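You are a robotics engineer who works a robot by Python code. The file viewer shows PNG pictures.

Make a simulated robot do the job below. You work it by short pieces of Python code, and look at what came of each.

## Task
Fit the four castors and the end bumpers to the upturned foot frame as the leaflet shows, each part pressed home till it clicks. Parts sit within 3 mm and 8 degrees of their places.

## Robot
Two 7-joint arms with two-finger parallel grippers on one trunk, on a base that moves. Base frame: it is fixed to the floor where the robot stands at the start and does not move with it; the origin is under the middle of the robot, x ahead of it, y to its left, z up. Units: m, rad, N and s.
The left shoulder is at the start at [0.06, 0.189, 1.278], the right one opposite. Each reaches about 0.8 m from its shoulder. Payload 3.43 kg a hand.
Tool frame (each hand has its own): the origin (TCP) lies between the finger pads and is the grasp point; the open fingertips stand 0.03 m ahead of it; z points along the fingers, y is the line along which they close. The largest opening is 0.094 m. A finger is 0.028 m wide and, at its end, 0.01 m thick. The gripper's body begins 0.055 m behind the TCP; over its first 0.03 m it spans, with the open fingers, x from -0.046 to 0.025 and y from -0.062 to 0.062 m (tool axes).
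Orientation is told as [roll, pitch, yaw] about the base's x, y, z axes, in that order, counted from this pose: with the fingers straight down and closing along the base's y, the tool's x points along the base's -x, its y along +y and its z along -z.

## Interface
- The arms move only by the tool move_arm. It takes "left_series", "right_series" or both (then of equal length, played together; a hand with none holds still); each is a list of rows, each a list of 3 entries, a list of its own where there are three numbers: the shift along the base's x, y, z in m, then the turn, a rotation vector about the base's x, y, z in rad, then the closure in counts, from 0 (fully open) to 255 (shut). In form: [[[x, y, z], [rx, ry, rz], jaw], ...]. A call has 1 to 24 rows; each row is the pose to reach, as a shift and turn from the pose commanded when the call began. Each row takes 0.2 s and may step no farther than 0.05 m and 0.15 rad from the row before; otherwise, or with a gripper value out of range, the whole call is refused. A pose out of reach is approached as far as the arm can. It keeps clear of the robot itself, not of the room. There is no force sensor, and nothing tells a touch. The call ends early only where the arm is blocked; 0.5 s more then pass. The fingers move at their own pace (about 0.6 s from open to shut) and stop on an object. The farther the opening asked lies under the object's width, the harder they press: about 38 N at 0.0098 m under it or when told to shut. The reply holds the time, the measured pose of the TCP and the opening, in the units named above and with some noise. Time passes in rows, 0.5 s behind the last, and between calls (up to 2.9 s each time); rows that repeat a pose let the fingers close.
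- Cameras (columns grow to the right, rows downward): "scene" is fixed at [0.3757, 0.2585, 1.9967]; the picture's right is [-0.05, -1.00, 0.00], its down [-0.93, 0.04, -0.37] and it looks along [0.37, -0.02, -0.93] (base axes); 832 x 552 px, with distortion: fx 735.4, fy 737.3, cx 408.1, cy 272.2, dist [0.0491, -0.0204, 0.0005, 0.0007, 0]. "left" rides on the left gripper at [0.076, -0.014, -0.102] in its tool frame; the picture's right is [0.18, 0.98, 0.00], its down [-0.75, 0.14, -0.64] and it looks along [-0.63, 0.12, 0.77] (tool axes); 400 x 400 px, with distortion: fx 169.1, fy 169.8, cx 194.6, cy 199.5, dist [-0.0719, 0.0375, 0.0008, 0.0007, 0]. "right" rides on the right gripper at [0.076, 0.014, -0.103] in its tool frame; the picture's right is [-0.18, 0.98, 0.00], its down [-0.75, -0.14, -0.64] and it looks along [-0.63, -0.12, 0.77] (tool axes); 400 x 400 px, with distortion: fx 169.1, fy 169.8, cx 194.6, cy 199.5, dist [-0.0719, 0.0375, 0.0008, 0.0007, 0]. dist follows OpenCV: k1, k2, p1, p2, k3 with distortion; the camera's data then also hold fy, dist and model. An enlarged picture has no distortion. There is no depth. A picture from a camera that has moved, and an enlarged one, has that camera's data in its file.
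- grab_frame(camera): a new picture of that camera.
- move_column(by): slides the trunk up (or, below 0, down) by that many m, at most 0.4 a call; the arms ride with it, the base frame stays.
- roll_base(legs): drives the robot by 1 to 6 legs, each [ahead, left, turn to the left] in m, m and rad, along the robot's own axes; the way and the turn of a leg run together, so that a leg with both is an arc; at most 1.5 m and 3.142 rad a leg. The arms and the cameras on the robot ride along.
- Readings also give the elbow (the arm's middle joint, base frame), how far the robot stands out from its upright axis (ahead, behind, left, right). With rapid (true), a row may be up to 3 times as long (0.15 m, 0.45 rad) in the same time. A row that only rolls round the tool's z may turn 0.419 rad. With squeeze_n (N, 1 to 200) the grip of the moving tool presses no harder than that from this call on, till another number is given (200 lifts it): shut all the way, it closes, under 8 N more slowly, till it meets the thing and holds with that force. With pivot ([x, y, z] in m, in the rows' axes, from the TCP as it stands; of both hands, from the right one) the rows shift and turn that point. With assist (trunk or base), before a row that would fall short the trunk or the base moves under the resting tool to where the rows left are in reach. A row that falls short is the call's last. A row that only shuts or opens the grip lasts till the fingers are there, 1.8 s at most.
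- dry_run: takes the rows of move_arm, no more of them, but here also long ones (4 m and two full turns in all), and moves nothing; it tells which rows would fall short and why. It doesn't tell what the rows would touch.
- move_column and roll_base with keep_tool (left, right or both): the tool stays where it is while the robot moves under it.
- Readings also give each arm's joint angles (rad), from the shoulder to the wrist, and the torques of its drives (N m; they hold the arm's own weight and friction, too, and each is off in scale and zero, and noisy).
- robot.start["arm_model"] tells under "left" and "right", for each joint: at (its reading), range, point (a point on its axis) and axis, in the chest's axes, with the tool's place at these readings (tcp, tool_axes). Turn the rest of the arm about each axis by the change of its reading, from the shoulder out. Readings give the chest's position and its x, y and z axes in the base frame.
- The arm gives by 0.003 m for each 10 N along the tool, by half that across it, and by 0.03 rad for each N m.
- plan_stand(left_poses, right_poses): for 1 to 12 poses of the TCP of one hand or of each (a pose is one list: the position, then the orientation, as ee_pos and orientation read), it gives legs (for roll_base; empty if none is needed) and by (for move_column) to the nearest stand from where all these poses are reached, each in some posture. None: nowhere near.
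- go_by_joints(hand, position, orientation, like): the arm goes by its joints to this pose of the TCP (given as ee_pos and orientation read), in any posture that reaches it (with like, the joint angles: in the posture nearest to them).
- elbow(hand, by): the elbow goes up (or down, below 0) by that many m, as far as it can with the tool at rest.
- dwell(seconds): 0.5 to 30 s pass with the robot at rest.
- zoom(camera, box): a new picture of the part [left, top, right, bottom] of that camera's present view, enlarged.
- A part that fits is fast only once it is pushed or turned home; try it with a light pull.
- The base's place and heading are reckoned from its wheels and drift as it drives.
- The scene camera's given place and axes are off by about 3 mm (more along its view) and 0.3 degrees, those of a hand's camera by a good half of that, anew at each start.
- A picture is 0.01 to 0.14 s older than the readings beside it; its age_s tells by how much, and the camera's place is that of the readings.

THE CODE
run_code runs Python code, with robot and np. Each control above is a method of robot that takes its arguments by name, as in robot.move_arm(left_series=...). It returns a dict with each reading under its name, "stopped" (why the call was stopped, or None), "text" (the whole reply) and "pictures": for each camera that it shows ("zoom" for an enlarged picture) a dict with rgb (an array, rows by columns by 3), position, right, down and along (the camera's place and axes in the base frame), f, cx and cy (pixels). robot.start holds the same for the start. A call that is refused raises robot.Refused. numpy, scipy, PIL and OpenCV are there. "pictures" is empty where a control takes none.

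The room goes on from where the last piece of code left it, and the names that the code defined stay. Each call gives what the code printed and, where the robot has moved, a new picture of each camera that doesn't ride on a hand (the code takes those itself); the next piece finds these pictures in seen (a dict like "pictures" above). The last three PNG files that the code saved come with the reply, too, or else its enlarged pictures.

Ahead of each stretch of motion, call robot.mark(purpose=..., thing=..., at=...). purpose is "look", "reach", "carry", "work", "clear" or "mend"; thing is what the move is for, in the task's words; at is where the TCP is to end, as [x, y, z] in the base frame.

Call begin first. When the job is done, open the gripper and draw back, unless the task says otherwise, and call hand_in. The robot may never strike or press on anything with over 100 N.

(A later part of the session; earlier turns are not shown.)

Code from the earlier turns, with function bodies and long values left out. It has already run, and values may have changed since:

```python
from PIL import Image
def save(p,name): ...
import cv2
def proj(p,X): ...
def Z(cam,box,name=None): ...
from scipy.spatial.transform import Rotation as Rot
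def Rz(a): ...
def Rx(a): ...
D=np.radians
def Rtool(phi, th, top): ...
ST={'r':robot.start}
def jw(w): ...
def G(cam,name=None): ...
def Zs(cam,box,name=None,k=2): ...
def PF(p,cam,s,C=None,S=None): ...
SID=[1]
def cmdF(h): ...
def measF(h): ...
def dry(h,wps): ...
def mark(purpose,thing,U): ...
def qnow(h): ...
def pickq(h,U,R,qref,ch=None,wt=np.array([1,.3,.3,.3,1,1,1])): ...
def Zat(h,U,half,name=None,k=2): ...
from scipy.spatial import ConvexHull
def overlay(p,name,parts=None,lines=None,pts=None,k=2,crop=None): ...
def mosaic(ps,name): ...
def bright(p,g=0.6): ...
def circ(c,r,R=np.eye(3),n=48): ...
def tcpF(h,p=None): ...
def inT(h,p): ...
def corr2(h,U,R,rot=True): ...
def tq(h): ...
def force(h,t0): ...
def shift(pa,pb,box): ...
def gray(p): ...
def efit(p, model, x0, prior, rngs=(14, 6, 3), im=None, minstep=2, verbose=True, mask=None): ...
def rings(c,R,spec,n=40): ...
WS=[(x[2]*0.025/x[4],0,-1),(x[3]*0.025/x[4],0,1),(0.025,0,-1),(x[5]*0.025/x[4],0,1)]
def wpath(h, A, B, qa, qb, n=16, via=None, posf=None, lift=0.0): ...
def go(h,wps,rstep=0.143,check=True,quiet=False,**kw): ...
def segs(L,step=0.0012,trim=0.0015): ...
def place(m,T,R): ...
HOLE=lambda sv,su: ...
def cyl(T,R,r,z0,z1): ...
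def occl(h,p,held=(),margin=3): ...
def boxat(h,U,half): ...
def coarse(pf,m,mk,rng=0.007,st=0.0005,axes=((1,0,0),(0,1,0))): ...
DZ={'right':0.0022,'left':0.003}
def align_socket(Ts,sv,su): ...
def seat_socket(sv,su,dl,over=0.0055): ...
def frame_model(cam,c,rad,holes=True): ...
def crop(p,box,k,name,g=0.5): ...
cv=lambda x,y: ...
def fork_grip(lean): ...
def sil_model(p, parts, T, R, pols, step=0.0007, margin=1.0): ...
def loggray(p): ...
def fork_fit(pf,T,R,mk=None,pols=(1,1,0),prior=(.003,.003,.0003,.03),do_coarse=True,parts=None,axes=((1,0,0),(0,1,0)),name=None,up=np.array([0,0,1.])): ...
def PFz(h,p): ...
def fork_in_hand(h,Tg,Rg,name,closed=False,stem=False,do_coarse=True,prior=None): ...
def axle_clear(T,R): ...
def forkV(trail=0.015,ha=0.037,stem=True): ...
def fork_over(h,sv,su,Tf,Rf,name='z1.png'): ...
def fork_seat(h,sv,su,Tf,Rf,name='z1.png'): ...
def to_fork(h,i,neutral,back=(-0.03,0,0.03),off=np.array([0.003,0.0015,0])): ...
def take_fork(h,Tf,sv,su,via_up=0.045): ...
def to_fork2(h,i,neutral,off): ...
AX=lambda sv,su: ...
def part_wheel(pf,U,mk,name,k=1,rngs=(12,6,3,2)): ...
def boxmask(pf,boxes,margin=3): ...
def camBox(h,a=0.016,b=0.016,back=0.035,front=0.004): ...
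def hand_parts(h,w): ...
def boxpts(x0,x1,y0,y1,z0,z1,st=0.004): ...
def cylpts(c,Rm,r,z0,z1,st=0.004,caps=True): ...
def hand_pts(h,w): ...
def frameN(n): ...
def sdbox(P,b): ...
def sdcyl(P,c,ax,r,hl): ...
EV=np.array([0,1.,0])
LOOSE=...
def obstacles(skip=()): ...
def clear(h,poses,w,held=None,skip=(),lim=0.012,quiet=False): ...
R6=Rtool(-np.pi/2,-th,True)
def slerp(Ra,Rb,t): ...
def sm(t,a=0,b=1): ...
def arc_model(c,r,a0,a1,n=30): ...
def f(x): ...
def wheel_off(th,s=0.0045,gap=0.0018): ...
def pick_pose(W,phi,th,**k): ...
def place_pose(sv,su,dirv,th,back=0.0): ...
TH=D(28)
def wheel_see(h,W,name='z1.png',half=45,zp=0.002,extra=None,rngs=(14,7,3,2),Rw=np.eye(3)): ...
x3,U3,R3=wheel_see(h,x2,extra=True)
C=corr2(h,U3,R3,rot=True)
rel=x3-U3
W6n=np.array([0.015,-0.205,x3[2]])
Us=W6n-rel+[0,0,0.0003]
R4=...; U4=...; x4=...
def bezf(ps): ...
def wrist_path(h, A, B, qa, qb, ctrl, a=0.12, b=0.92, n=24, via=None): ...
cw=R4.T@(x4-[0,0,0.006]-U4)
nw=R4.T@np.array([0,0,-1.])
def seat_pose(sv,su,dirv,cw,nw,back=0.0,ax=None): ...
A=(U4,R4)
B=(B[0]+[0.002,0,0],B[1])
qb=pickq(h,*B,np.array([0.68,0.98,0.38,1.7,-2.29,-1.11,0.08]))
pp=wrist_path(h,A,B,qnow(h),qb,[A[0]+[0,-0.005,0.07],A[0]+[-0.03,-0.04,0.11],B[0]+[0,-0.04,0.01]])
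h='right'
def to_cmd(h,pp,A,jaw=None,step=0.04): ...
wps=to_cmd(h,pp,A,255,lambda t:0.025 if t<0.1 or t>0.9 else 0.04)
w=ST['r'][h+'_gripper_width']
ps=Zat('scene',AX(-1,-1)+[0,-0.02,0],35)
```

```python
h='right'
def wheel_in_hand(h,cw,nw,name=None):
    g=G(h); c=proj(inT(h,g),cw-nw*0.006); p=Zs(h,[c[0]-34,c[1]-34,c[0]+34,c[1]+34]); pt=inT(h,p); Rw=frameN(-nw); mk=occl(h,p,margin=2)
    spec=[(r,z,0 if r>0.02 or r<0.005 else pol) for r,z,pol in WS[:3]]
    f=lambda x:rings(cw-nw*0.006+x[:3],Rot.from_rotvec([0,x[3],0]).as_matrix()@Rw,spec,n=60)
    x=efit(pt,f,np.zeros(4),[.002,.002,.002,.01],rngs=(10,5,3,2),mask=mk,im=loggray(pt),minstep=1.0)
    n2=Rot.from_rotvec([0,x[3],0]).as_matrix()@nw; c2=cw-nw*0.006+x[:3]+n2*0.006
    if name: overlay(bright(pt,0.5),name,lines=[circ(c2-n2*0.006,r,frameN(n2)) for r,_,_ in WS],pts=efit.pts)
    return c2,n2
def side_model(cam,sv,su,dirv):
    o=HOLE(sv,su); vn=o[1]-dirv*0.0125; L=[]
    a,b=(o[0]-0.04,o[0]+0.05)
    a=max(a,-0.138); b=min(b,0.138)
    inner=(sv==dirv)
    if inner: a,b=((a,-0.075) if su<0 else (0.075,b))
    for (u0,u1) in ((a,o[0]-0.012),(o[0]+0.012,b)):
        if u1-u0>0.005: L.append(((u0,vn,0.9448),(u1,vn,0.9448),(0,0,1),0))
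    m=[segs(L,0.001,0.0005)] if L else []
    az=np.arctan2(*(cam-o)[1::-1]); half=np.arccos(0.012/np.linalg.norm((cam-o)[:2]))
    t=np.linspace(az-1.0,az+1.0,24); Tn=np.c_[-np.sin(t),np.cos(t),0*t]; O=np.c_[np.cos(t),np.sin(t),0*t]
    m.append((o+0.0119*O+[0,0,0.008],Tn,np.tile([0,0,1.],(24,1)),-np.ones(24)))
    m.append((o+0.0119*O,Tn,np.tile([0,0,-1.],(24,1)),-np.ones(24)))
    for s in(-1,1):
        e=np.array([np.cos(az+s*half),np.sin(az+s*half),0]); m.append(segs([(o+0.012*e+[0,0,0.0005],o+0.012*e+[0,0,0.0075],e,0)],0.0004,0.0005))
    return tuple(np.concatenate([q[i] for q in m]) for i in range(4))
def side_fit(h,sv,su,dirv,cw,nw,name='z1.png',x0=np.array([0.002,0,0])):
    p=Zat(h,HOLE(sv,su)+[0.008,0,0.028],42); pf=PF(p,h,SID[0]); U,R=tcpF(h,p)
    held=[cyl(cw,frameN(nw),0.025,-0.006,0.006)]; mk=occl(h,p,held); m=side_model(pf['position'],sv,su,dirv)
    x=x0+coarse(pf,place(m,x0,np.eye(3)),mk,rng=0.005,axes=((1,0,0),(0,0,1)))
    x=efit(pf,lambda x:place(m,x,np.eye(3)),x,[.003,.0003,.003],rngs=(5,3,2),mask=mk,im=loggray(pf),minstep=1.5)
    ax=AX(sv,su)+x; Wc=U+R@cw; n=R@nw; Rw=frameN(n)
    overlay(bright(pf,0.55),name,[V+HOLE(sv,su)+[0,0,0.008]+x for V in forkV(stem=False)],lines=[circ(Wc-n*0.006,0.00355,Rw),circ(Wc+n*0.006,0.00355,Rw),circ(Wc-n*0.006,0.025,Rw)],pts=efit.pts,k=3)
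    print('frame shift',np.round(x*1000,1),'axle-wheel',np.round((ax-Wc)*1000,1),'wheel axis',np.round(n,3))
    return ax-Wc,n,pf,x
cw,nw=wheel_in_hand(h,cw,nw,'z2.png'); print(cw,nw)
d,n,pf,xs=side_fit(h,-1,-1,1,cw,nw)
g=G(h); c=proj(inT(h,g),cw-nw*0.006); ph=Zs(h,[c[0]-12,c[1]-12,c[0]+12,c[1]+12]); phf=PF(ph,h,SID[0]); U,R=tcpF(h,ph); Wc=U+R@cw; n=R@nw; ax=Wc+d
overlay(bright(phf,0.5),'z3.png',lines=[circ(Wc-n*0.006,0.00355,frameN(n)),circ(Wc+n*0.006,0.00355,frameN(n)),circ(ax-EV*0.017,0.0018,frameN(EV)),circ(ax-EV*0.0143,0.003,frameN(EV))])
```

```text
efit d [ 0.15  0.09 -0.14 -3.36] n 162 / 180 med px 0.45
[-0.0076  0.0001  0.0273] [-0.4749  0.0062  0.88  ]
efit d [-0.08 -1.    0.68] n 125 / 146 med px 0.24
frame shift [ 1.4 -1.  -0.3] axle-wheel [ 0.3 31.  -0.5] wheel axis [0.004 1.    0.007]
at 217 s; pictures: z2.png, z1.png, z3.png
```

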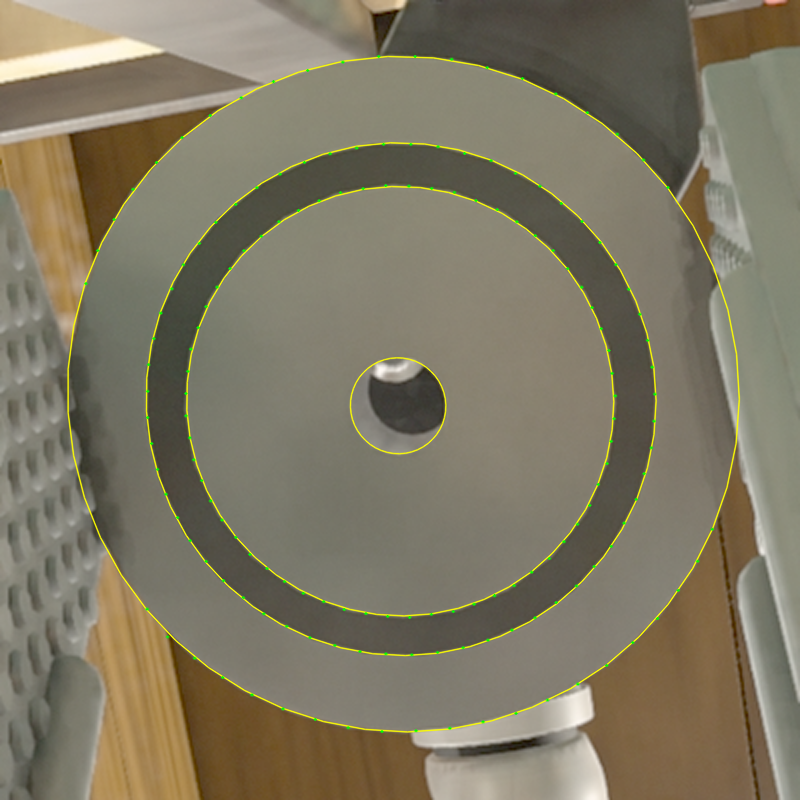

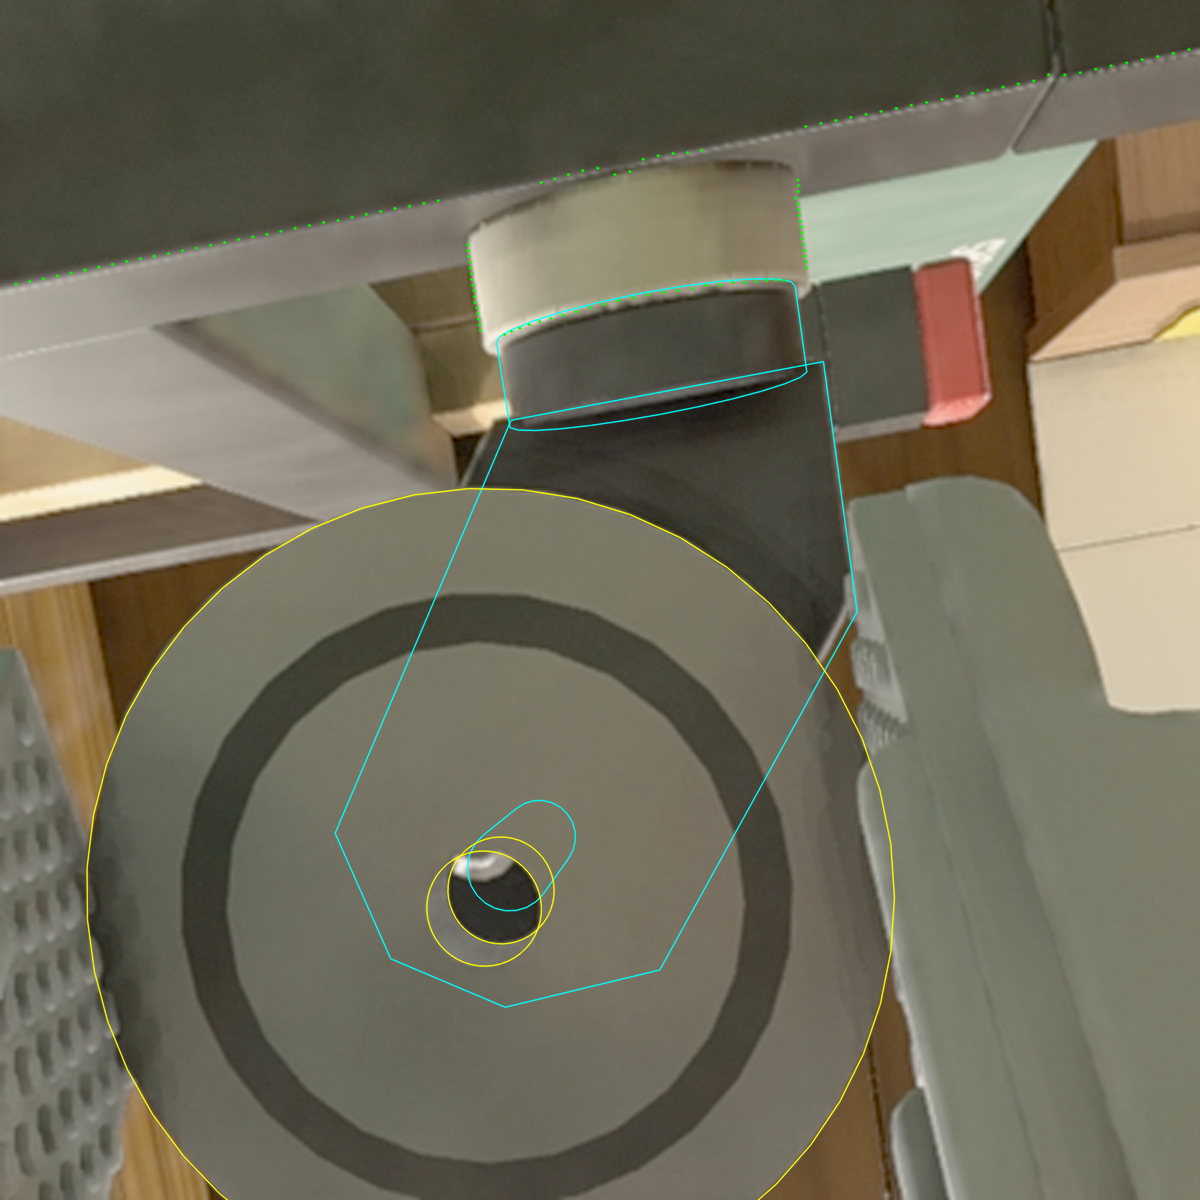

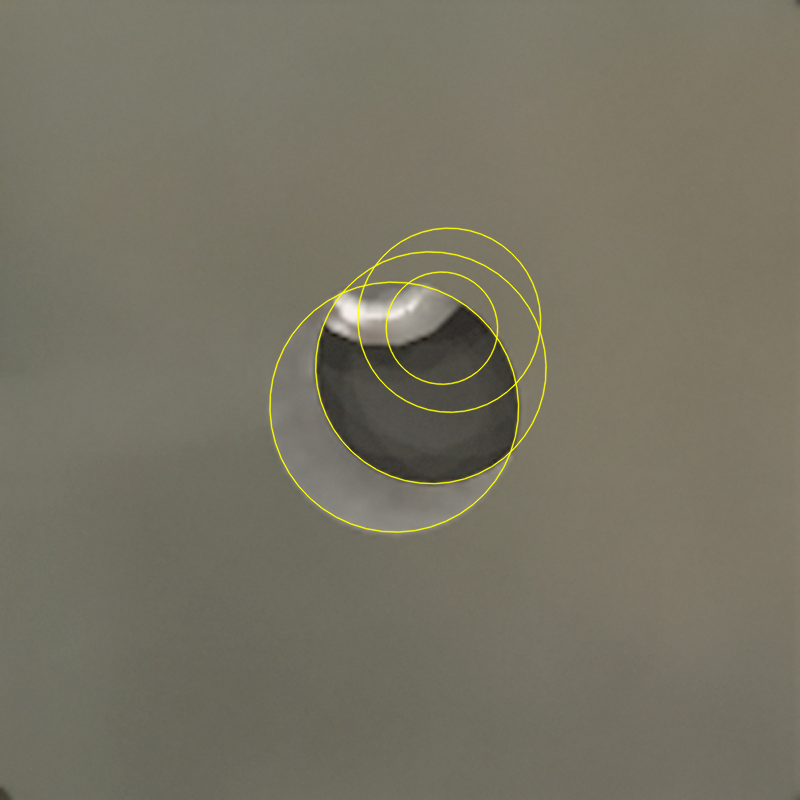

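```python
def axle_thru(h,cw,nw,dirv,d0,name='z3.png',rngs=(14,7,4)):
    g=G(h); c=proj(inT(h,g),cw-nw*0.006); ph=Zs(h,[c[0]-12,c[1]-12,c[0]+12,c[1]+12]); pf=PF(ph,h,SID[0]); U,R=tcpF(h,ph); Wc=U+R@cw; n=R@nw; Rw=frameN(n); e=EV*dirv
    Es=[ConvexHull(proj(pf,circ(Wc+s*n*0.006,0.00355,Rw))).equations for s in(-1,1)]
    mk=lambda q:np.all([(q@E[:,:2].T+E[:,2]).max(1)<-4 for E in Es],0)
    f=lambda x:rings(Wc+d0+[x[0],0,x[1]]-e*0.0143,frameN(e),[(0.003,0,-1)],n=90)
    x=efit(pf,f,np.zeros(2),[.002,.002],rngs=rngs,mask=mk,im=gray(pf),minstep=2); d=d0+[x[0],0,x[1]]; ax=Wc+d
    overlay(bright(pf,0.5),name,lines=[circ(Wc-n*0.006,0.00355,Rw),circ(Wc+n*0.006,0.00355,Rw),circ(ax-e*0.017,0.0018,frameN(e)),circ(ax-e*0.0143,0.003,frameN(e))],pts=efit.pts)
    print('axle-wheel through the hole',np.round(d*1000,2)); return d
d2=axle_thru(h,cw,nw,1,d+[0.0018,0,-0.0025])
ps=Zat('scene',AX(-1,-1)+[0,-0.02,0],22); psf=PF(ps,'scene',None)
axn=AX(-1,-1)+(d2-d); Wc=axn-d2; s0=np.array([0.0005,0,0])
overlay(bright(psf,0.7),'z2.png',[cyl(axn+s0,frameN(EV),0.003,-0.0143,0.0143),cyl(axn+s0,frameN(EV),0.0018,-0.017,0.017)],lines=[circ(Wc+s0+EV*0.006,r,frameN(EV)) for r in(0.00355,0.025)]+[circ(Wc+s0-EV*0.006,0.025,frameN(EV)),circ(HOLE(-1,-1)+s0+[0,0,0.008],0.012)],k=2)
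print(axn)
```

```text
efit d [-0.56 -0.3 ] n 20 / 90 med px 1.48
axle-wheel through the hole [ 1.54 31.01 -3.29]
[-0.0788 -0.13    0.9872]
at 217 s; pictures: z3.png, z2.png
```

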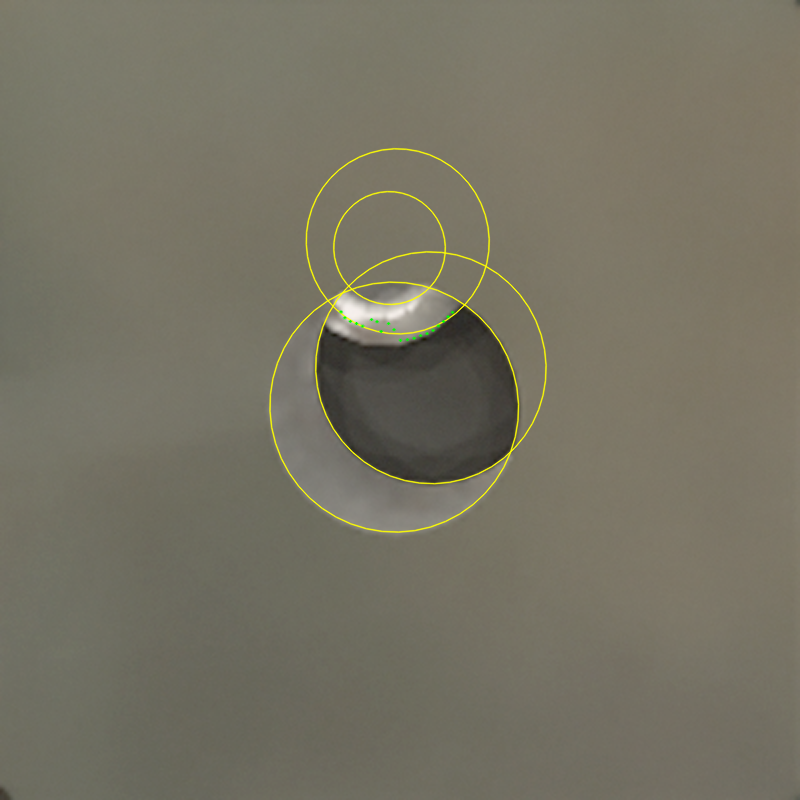

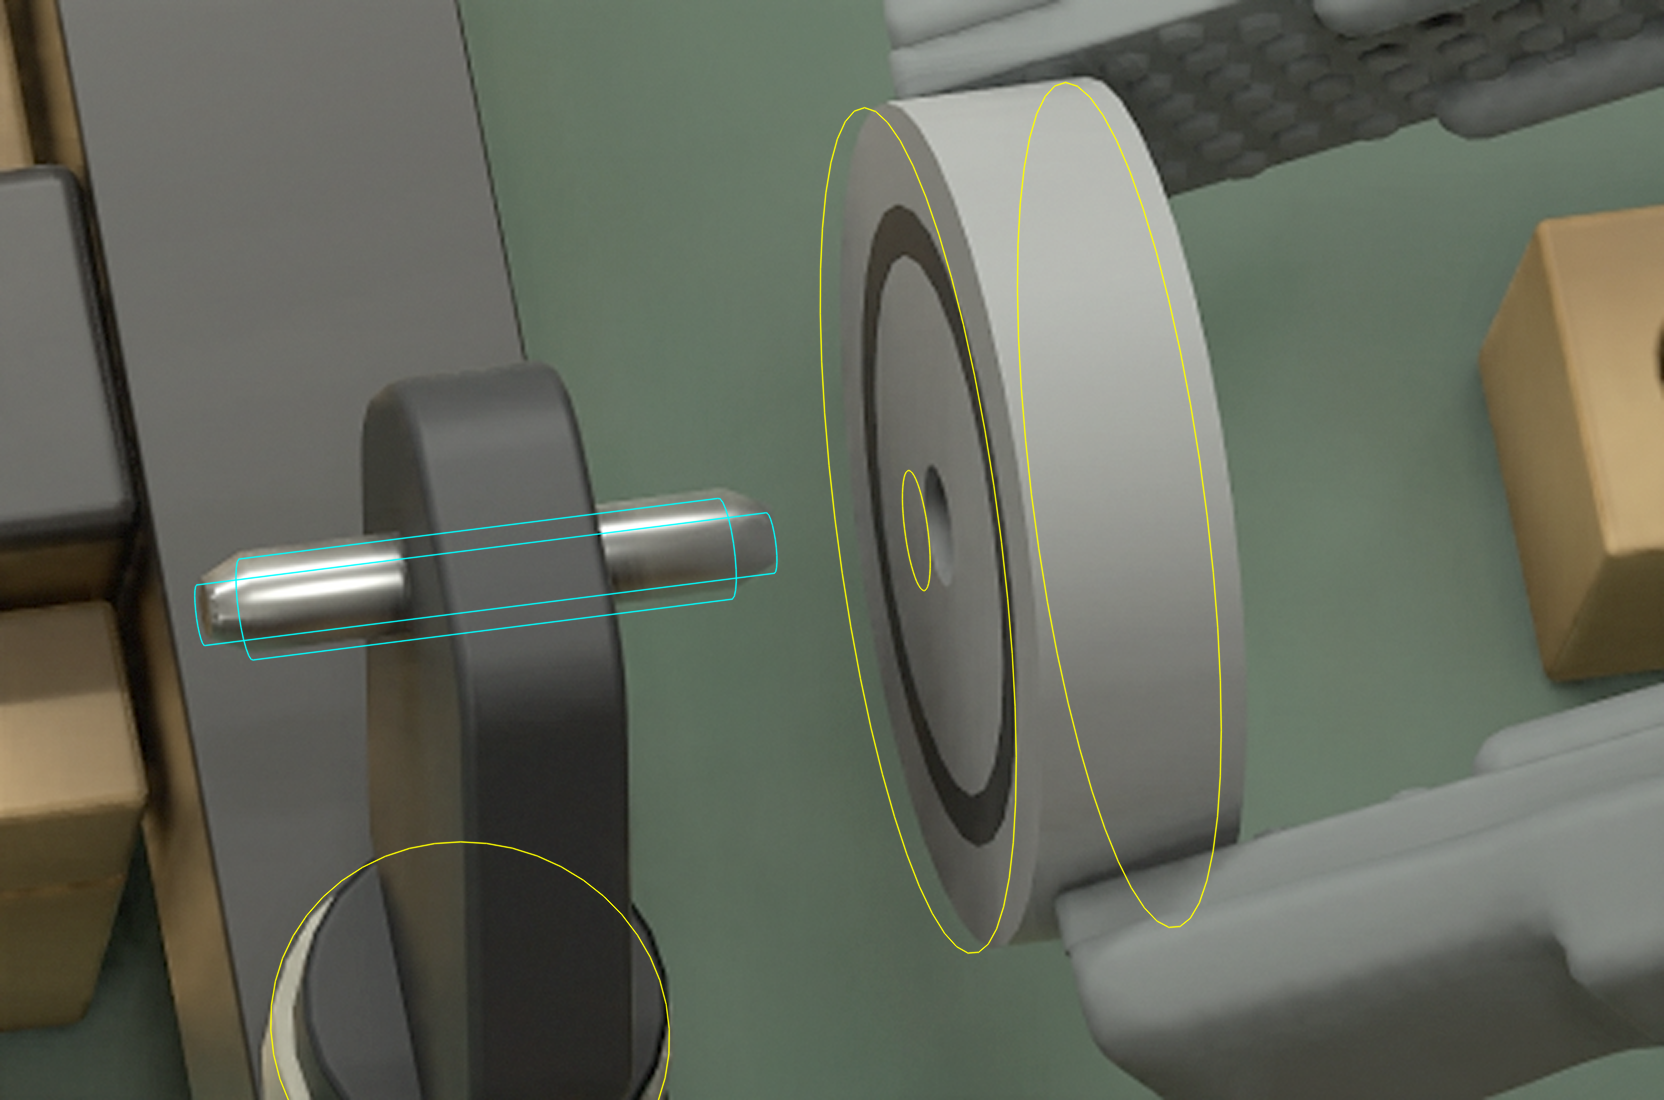

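```python
h='right'
AX=lambda sv,su:np.array([su*0.095+0.0168,sv*0.13,0.9875])
_fv=forkV
def forkV(trail=0.0168,ha=0.0345,stem=True): return _fv(trail,ha,stem)
def wheel_enter(h,d,n,dirv):
    # d: axle centre minus wheel centre; returns the command for the seated wheel
    Uc,Rc=cmdF(h); e=EV*dirv; home=Uc+d-e*0.011; t0=tq(h); e0=measF(h)[0]-Uc
    mark('work','wheel',home)
    go(h,[(home-e*0.016,None,255,0.006),(home-e*0.006,None,255,0.005)]); F=force(h,t0)
    er=measF(h)[0]-cmdF(h)[0]-e0; print('lag',np.round(er*1000,1))
    return home,t0,e0,(er@e>-0.003)
d=np.array([0.002,0.0323,-0.003])
home,t0,e0,ok=wheel_enter(h,d,n,1); print(ok)
ps=Zat('scene',AX(-1,-1)+[0,-0.01,0],22); save(bright(ps,0.7),'z1.png')
p=Zat(h,AX(-1,-1)+[0,0,-0.012],42); save(bright(p,0.55),'z2.png'); Image.open('z2.png').resize((1000,1000),Image.BICUBIC).save('z2.png')
```

```text
right at [-0.0768 -0.173   0.9922] err [-0.6  1.   1.3] mrad [1. 4. 1.] w 0.0482 q [ 0.69  1.19  0.02  1.86 -2.28 -1.12  0.06] tq [0.21, -13.6, -5.83, -0.79, -0.07, -1.09, 0.01] elb [-0.12 -0.32  1.36]
force by hand ~ [ 0.2  0.7 -0.1]
lag [-0.   0.4  0.1]
True
at 218 s; pictures: scene, z1.png, z2.png
```

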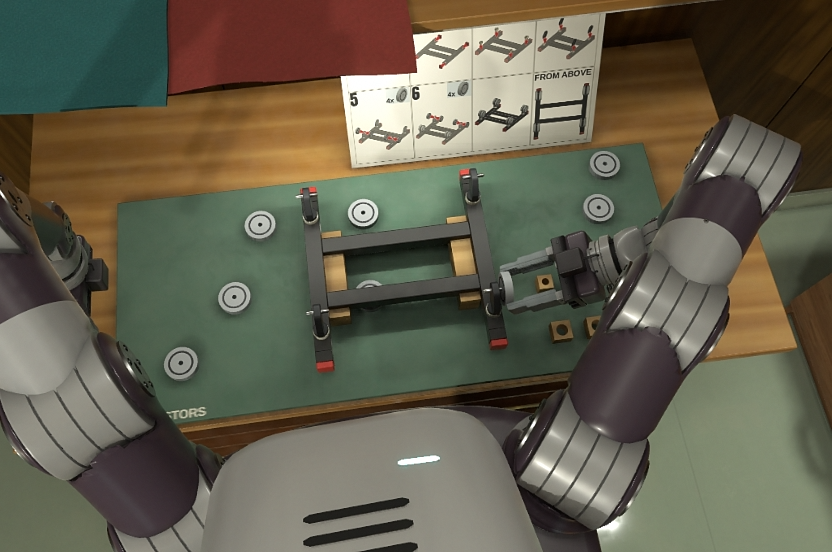

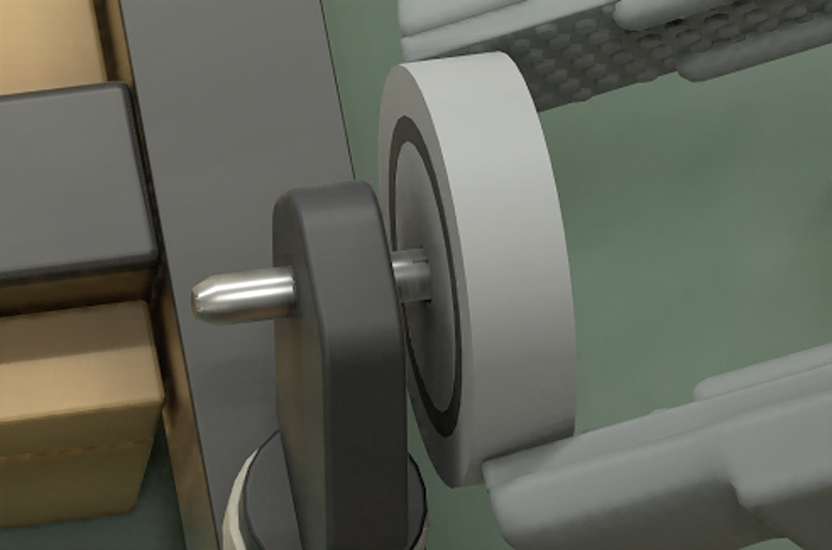

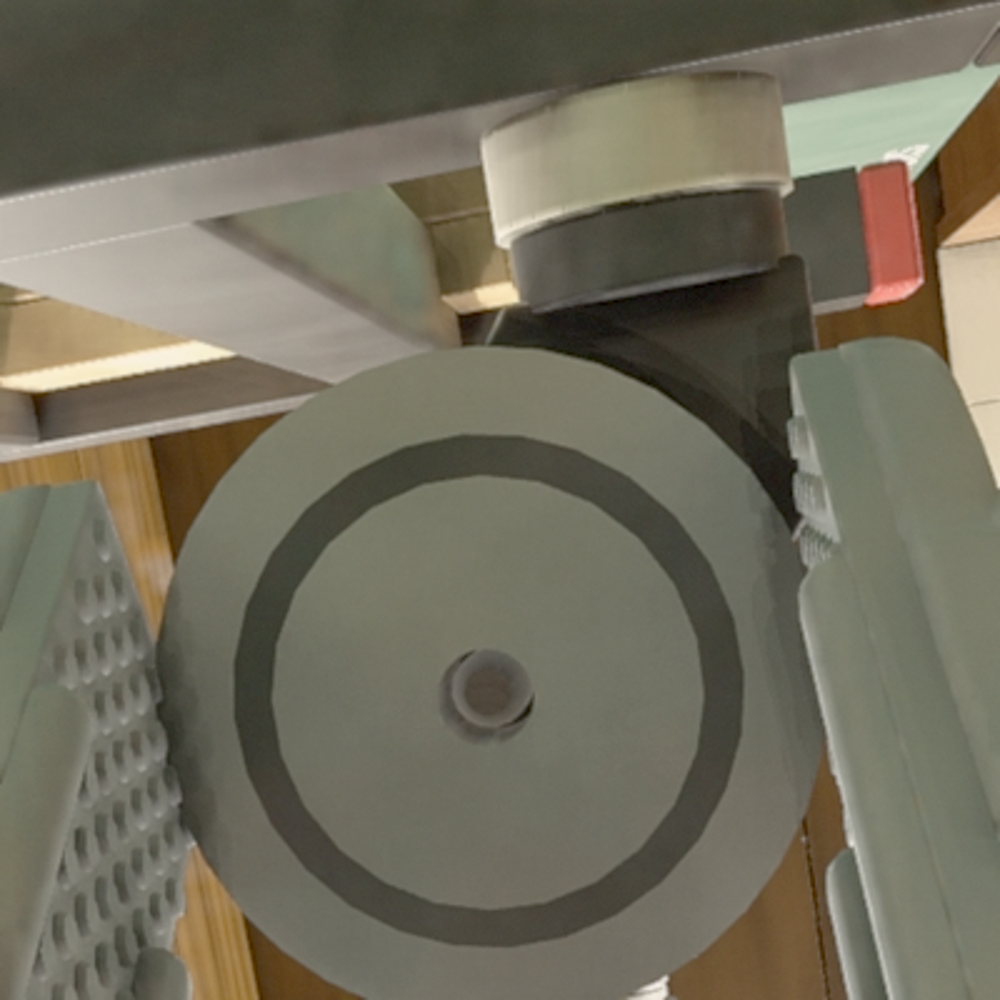

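```python
h='right'; e=EV*1
sb=lambda:Z('scene',[455,250,575,330])
a=sb()
go(h,[(home-e*0.001,None,255,0.005),(home+e*0.008,None,255,0.003)]); F=force(h,t0); print('lag',np.round((measF(h)[0]-cmdF(h)[0]-e0)*1000,1))
b=sb(); mosaic([bright(a,0.7),bright(b,0.7)],'z1.png')
p=Zat(h,AX(-1,-1)+[0,0,-0.012],42); save(bright(p,0.55),'z2.png'); Image.open('z2.png').resize((1000,1000),Image.BICUBIC).save('z2.png')
```

```text
right at [-0.0755 -0.1665  0.9917] err [ 0.7 -6.5  0.8] mrad [-4.  3. -1.] w 0.0482 q [ 0.67  1.18  0.04  1.88 -2.25 -1.1   0.04] tq [-3.76, -12.99, -3.47, 2.23, 0.58, -2.52, -0.07] elb [-0.11 -0.32  1.36]
force by hand ~ [ 2.9 15.1  0.9]
lag [ 1.3 -7.1 -0.4]
at 220 s; pictures: scene, z1.png, z2.png
```

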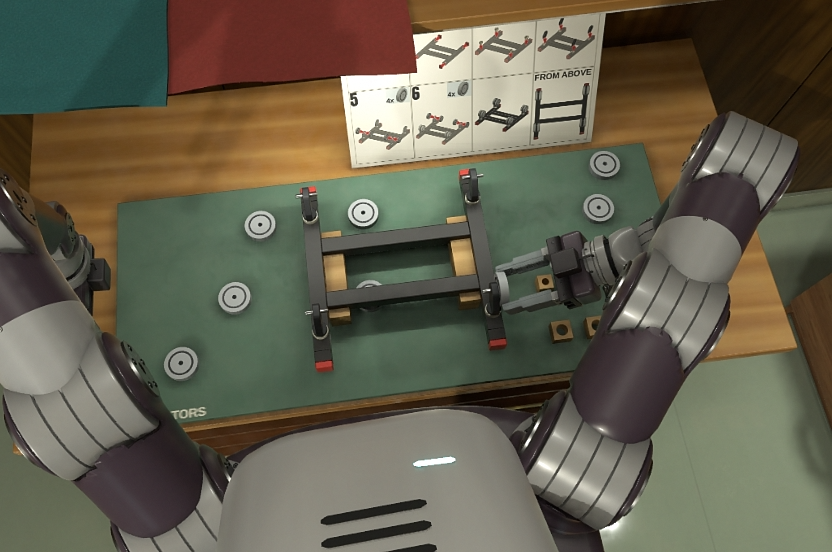

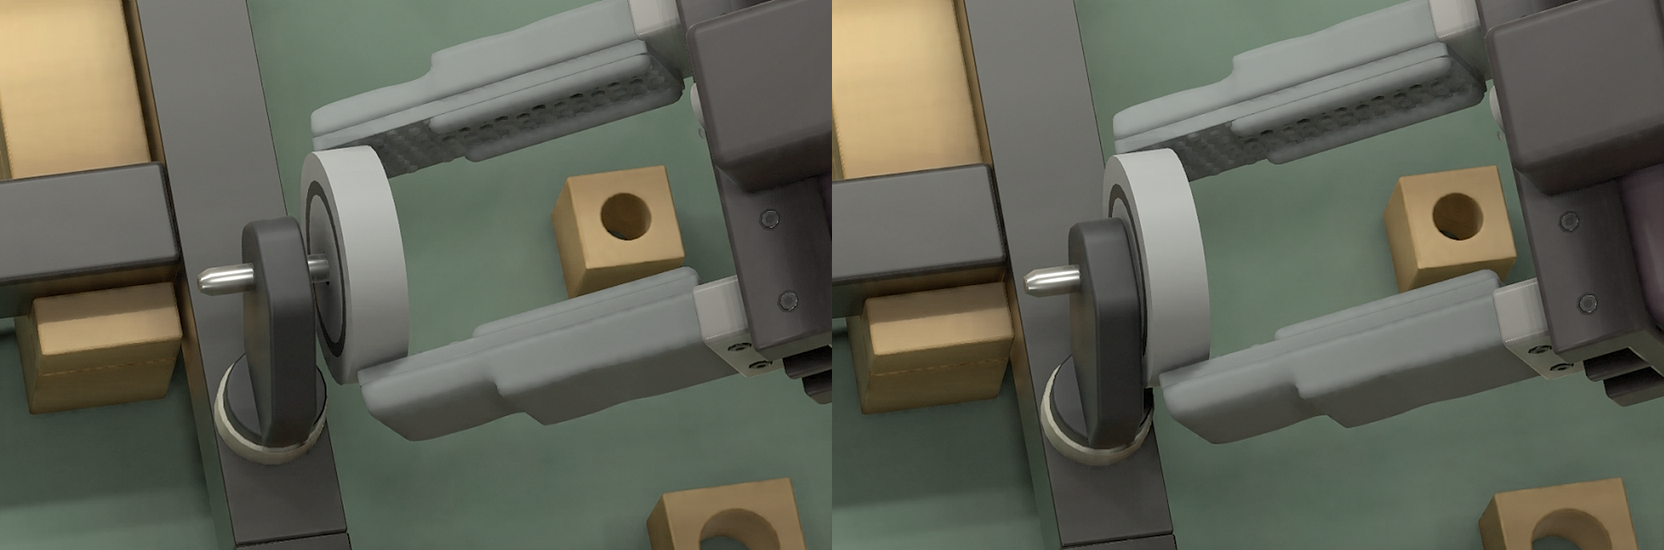

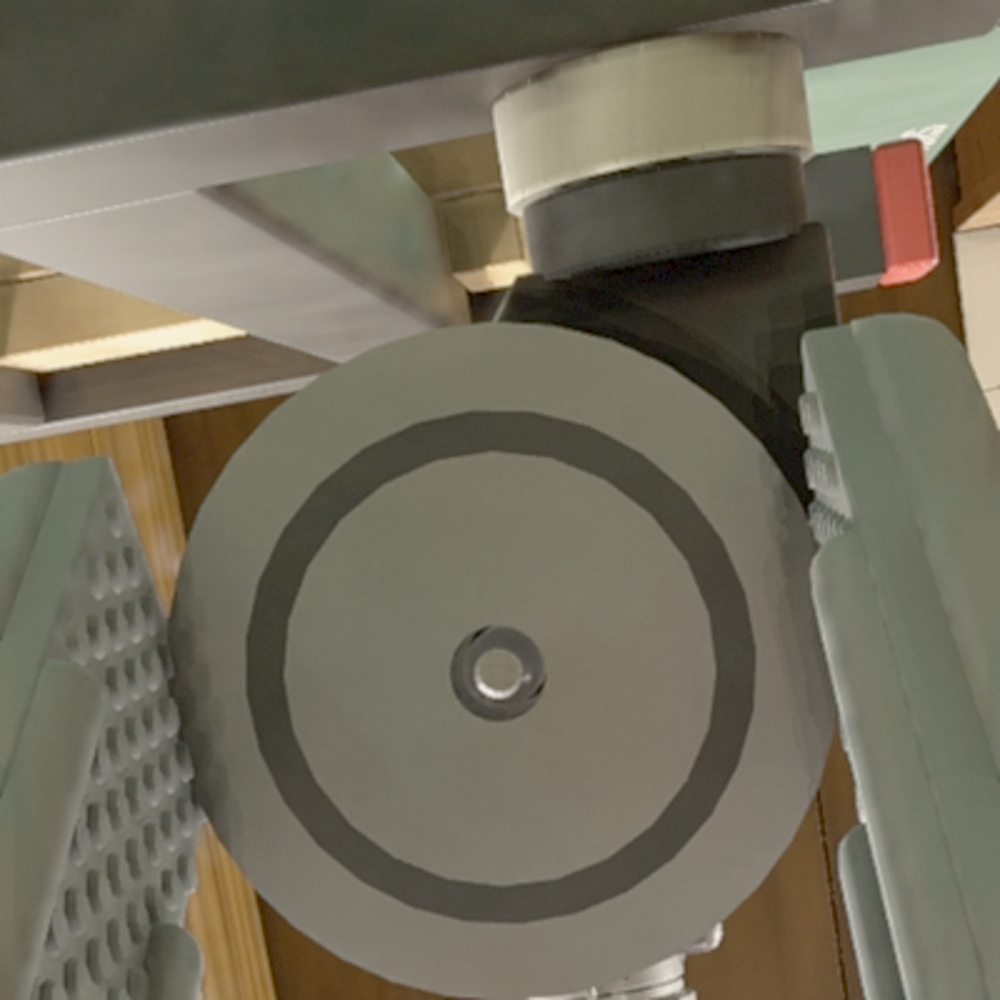

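```python
h='right'
def wheel_pull(h,sv,su,dirv,t0,e0,dist=0.005,name='z1.png'):
    e=EV*dirv; z0=measF(h)[0]-e0; Uc=cmdF(h)[0]; tgt=Uc+e*((z0-Uc)@e-dist)+0.5*((z0-Uc)-e*((z0-Uc)@e))
    g=G('scene'); c=proj(PF(g,'scene',None),AX(sv,su)-e*0.005); bs=[c[0]-39,c[1]-26,c[0]+39,c[1]+26]; bh=boxat(h,HOLE(sv,su)+[0.008,0,0.025],40)
    a,a2=Z('scene',bs),Z(h,bh); u0=measF(h)[0]
    go(h,[(tgt,None,255,0.005)]); F=force(h,t0); b,b2=Z('scene',bs),Z(h,bh)
    cs=proj(PF(a2,h,SID[0]),HOLE(sv,su)+[0,-dirv*0.01,0.006]).astype(int); roi=(max(cs[0]-80,0),max(cs[1]-45,0),min(cs[0]+80,400),cs[1]+40)
    print('hand moved',np.round((measF(h)[0]-u0)*1000,1),'lag',np.round((measF(h)[0]-tgt-e0)*1000,1),'socket shift in hand picture px',shift(a2,b2,roi))
    rs=lambda q:cv2.resize(np.asarray(bright(q,0.55)['rgb']),(832,832),interpolation=cv2.INTER_CUBIC)
    Image.fromarray(np.vstack([np.hstack([bright(a,0.7)['rgb'],bright(b,0.7)['rgb']]),np.hstack([rs(a2),rs(b2)])])).save(name)
    return measF(h)[0]-e0
z0=wheel_pull(h,-1,-1,1,t0,e0)
```

```text
right at [-0.0767 -0.1698  0.9924] err [-1.1  2.3  1.7] mrad [-1.  3.  0.] w 0.0482 q [ 0.68  1.19  0.03  1.87 -2.27 -1.12  0.05] tq [2.08, -14.28, -6.36, -1.51, -0.21, -0.8, 0.0] elb [-0.12 -0.32  1.36]
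force by hand ~ [-1.  -4.5  0.9]
hand moved [-1.2 -3.3  0.7] lag [-0.6  1.7  0.5] socket shift in hand picture px [ 0.  -0.2]
at 220 s; pictures: scene, z1.png
```

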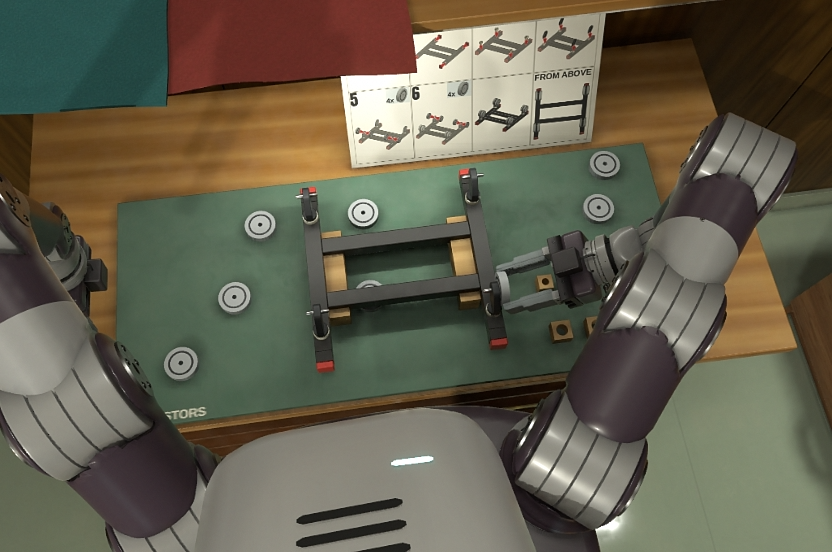

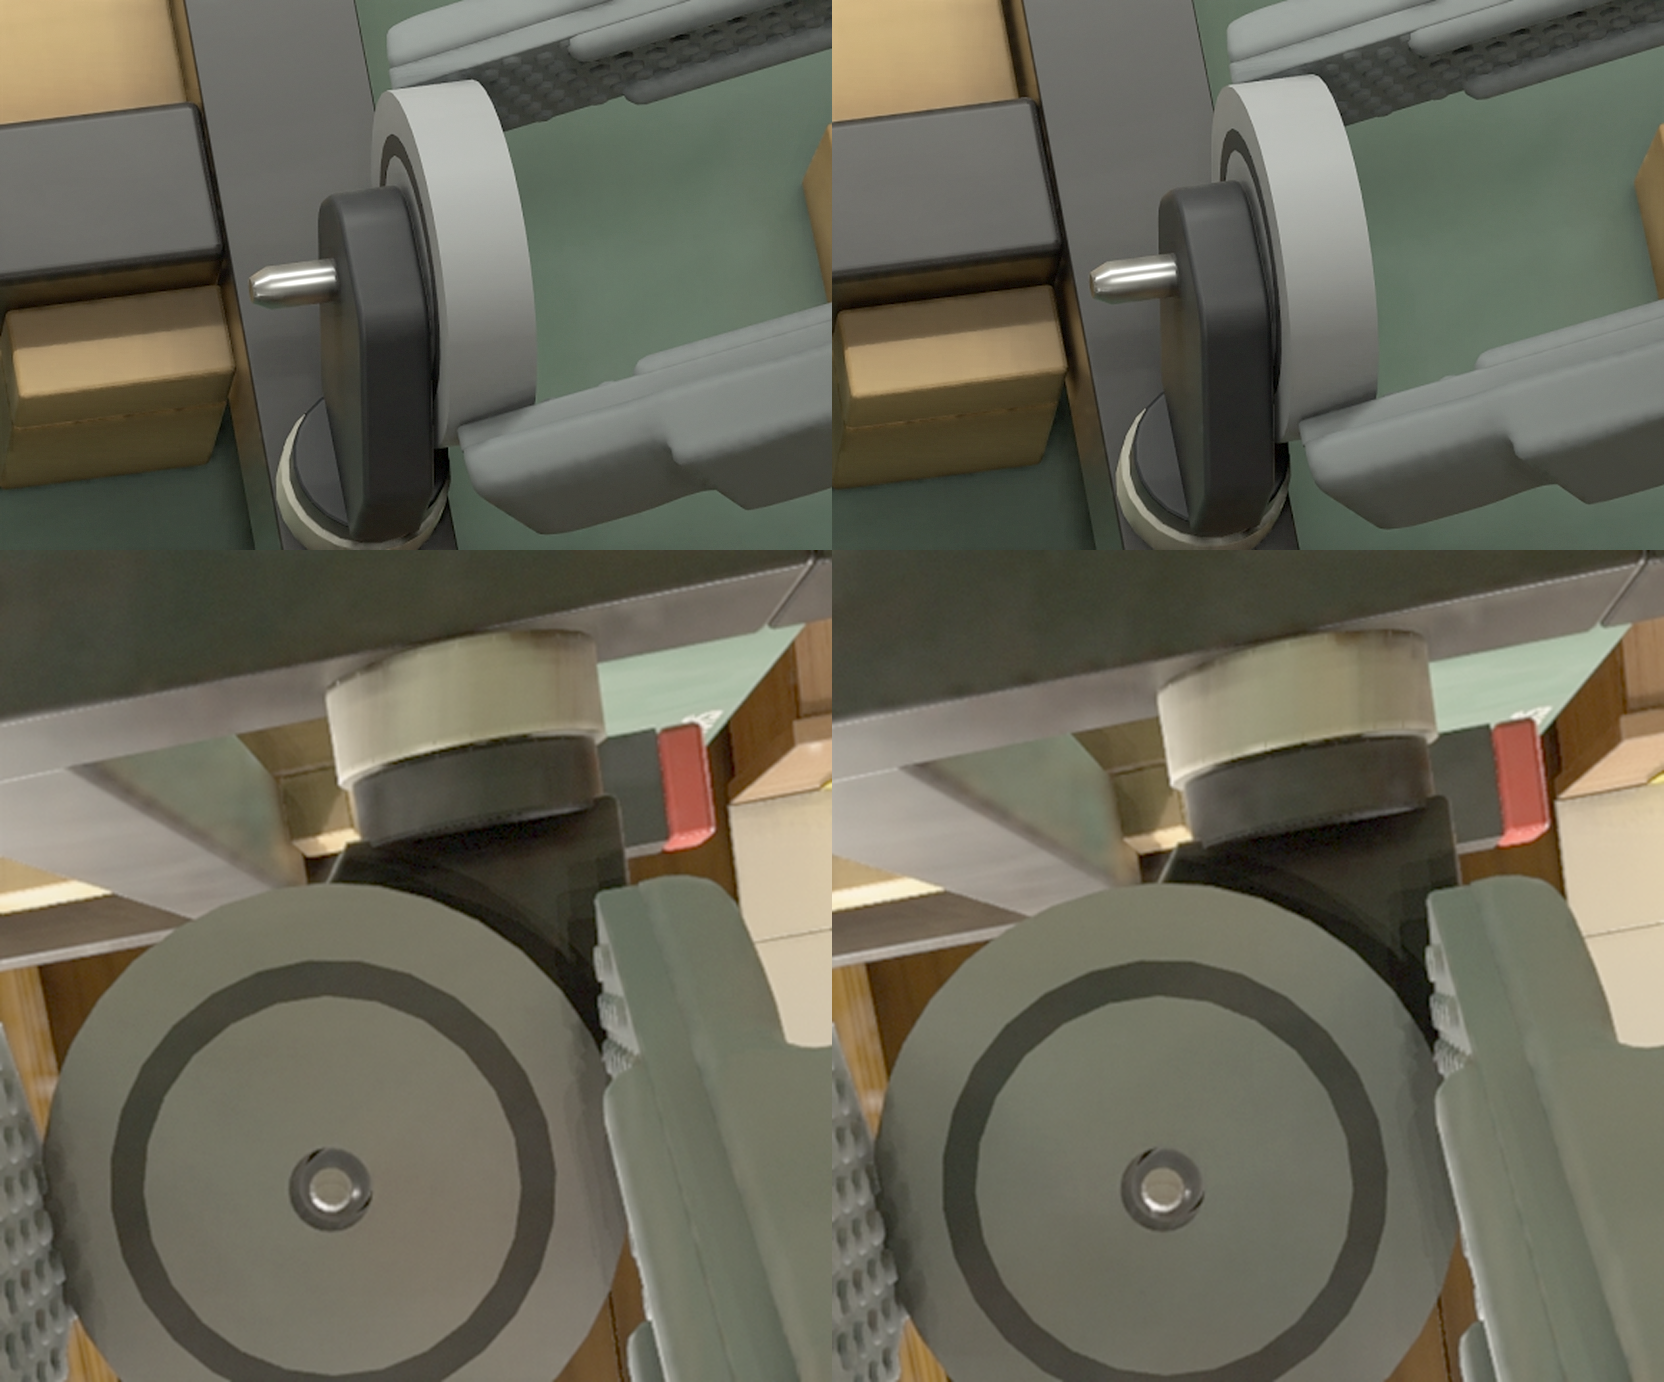

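```python
h='right'
FITTED=[(-1,-1,1)]
def plan_pick(h,k,phi,dirv,qb,inner=False,off=(0.002,0.0005),dz=0.0,a=0.15,b=0.85,ctrl=None,z0=None,via=None,th=None):
    Uc,Rc=cmdF(h); A=((Uc if z0 is None else z0)+[0,0,DZ[h]],Rc); e=EV*dirv
    B=pick_pose(np.r_[np.array(LOOSE[k])+off,0.9047+dz],phi,th or TH)
    if ctrl is None:
        ctrl=[A[0]+[0,0,0.08]-e*0.015,A[0]+[0,0,0.10]-e*0.02] if inner else [A[0]-e*0.05+[0,0,0.01],A[0]-e*0.07+[0,0,0.06]]
        ctrl=ctrl+[B[0]+[0,0,0.13],B[0]+[0,0,0.05]]
    else: ctrl=ctrl(A[0],B[0])
    qb=pickq(h,*B,np.array(qb)); pp=wrist_path(h,A,B,qnow(h),qb,ctrl,a,b,via=via)
    clear(h,[(U-np.r_[off,0],R) for U,R in pp],0.062,lim=0.015)
    n=len(pp); wps=[(U-[0,0,DZ[h]],R,jw(0.062),0.02 if i<1 or i>=n-3 else 0.04) for i,(U,R) in enumerate(pp)]
    dry(h,[w[:2] for w in wps[::-1][::2][::-1]]); return wps
wps=plan_pick(h,7,D(-75),1,[0.3,1.0,0.4,1.3,-1.4,0.4,-0.7],z0=z0)
```

```text
q [ 0.74  1.03  0.31  1.62 -2.37 -1.21  0.15] -> [ 0.28  0.84  0.49  1.41 -1.3   0.43 -0.9 ]
  clear: fing-mat 3.5@22, fing-W7 6.0@22, fing-F-1-11 6.1@0, fing-fork-1-1 14.6@0
right dry: every row is in reach
at 220 s; pictures: scene
```

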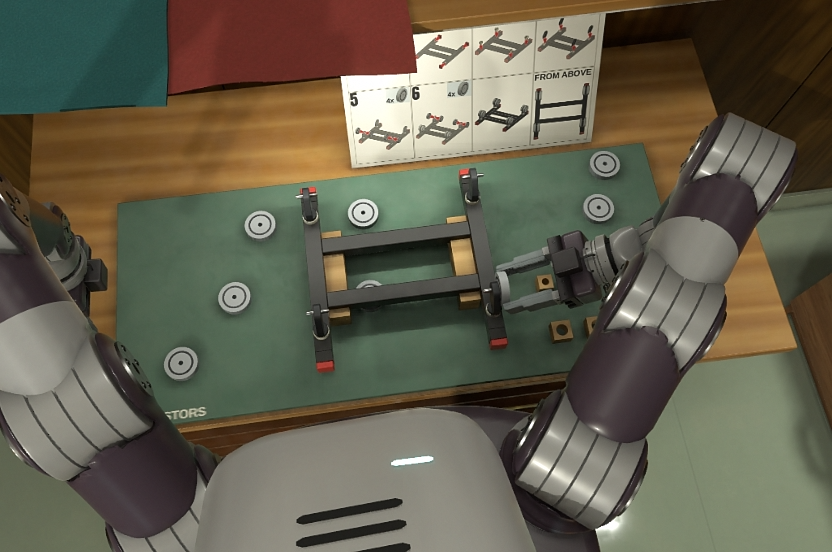

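```python
h='right'
def release_and_go(h,wps):
    mark('clear','wheel',wps[2][0]); go(h,[(None,None,jw(0.062))],quiet=True)
    mark('reach','wheel',wps[-1][0]); go(h,wps)
def at_wheel(h,k,phi,name='z1.png',th=None):
    x,U,R=wheel_see(h,np.r_[np.array(LOOSE[k])+[0.002,0],0.9045],name); Uw,Rw=pick_pose(x,phi,th or TH)
    print('to go mm (tool-azimuth axes)',np.round(Rz(phi).T@(Uw-U)*1000,1),'rot',np.round(Rot.from_matrix(Rw@R.T).as_rotvec()*1000))
    return x,U,R,Uw-U
release_and_go(h,wps)
x,U,R,dg=at_wheel(h,7,D(-75))
```

```text
right at [ 0.0725 -0.3344  0.9264] err [-0.3  0.4  1.6] mrad [-2.  2. -1.] w 0.0623 q [ 0.28  0.89  0.67  1.19 -1.29  0.43 -0.9 ] tq [0.33, -15.34, -7.64, -3.47, -0.29, 0.29, 0.0] elb [-0.08 -0.21  1.34]
efit d [-0.21  0.2  -0.44] n 240 / 240 med px 0.35
wheel [ 0.0723 -0.3394  0.9041] tcp [ 0.0716 -0.3323  0.9266]
to go mm (tool-azimuth axes) [ 0.5 -1.2 -0.2] rot [-3. -2.  2.]
at 225 s; pictures: scene, z1.png
```

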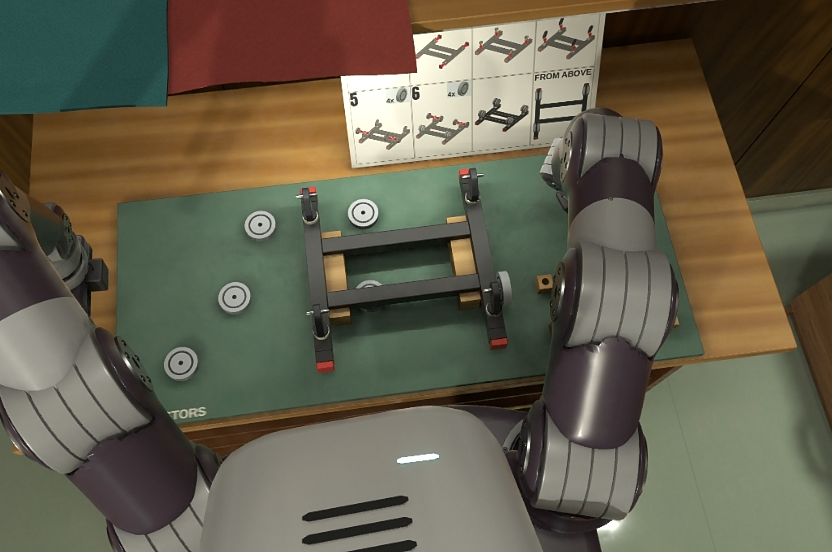

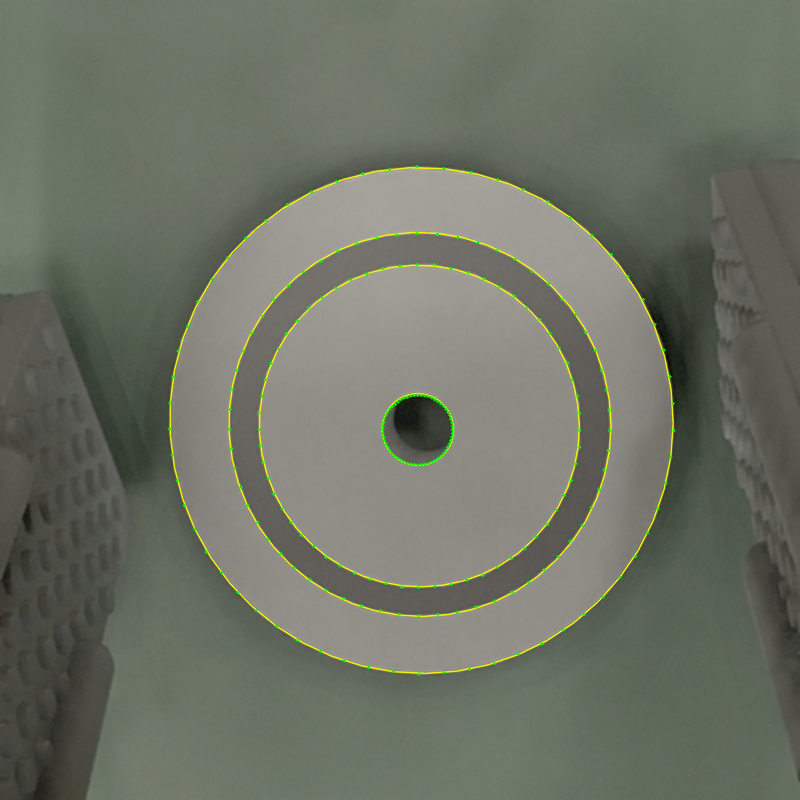

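```python
h='right'
def plan_carry(h,k,x,U,R,sv,su,dirv,qb,ctrl,a=0.1,b=0.88,back=0.019,via=None,off=np.array([0.002,0,0])):
    cw=R.T@(x-[0,0,0.006]-U); cw[1]=0; nw=R.T@np.array([0,0,-1.]); A=(U,R); B=seat_pose(sv,su,dirv,cw,nw,back); B=(B[0]+off,B[1])
    qb=pickq(h,*B,np.array(qb)); pp=wrist_path(h,A,B,qnow(h),qb,ctrl(A[0],B[0]),a,b,via=via,n=30)
    clear(h,[(u-off,r) for u,r in pp],0.049,held=(cw,nw),lim=0.025,skip=('W%d'%k,))
    wps=to_cmd(h,pp,A,255,lambda t:0.025 if t<0.08 or t>0.9 else 0.043)
    dry(h,[w[:2] for w in wps[::-1][::2][::-1]]); return wps,cw,nw
wps,cw,nw=plan_carry(h,7,x,U,R,1,-1,1,[-0.14,0.67,0.86,1.67,-1.4,-1.06,-0.07],lambda A,B:[A+[0,0,0.11],A+[-0.03,0.05,0.17],B+[0.04,-0.06,0.10],B+[0,0,0.075]])
print(np.round([w[0] for w in wps[::3]],3))
```

```text
q [ 0.26  0.71  0.71  1.28 -1.18  0.45 -1.01] -> [-0.02  0.6   0.81  1.74 -1.55 -1.09 -0.01]
  clear: wheel-axle1-1 6.5@28, cam-axle-1-1 10.5@27, wheel-sock1-1 13.6@28, wheel-mat 18.3@0, cam-stop-1-1 18.4@28, wheel-fork1-1 18.5@28, cam-fork-1-1 18.9@25, wheel-rail1 20.7@28, fing-mat 20.8@0, fing-fork1-1 21.0@28, wheel-bar-1 22.3@28, wheel-stop1-1 22.9@28, fing-bar-1 23.1@28, cam-F-1-11 23.2@25, fing-axle1-1 23.8@28
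right dry: every row is in reach
[[ 0.072 -0.334  0.943]
 [ 0.067 -0.322  0.989]
 [ 0.055 -0.291  1.026]
 [ 0.037 -0.24   1.052]
 [ 0.016 -0.177  1.067]
 [-0.008 -0.107  1.073]
 [-0.031 -0.04   1.07 ]
 [-0.052  0.015  1.059]
 [-0.067  0.052  1.039]
 [-0.075  0.07   1.007]]
at 225 s; pictures: scene
```

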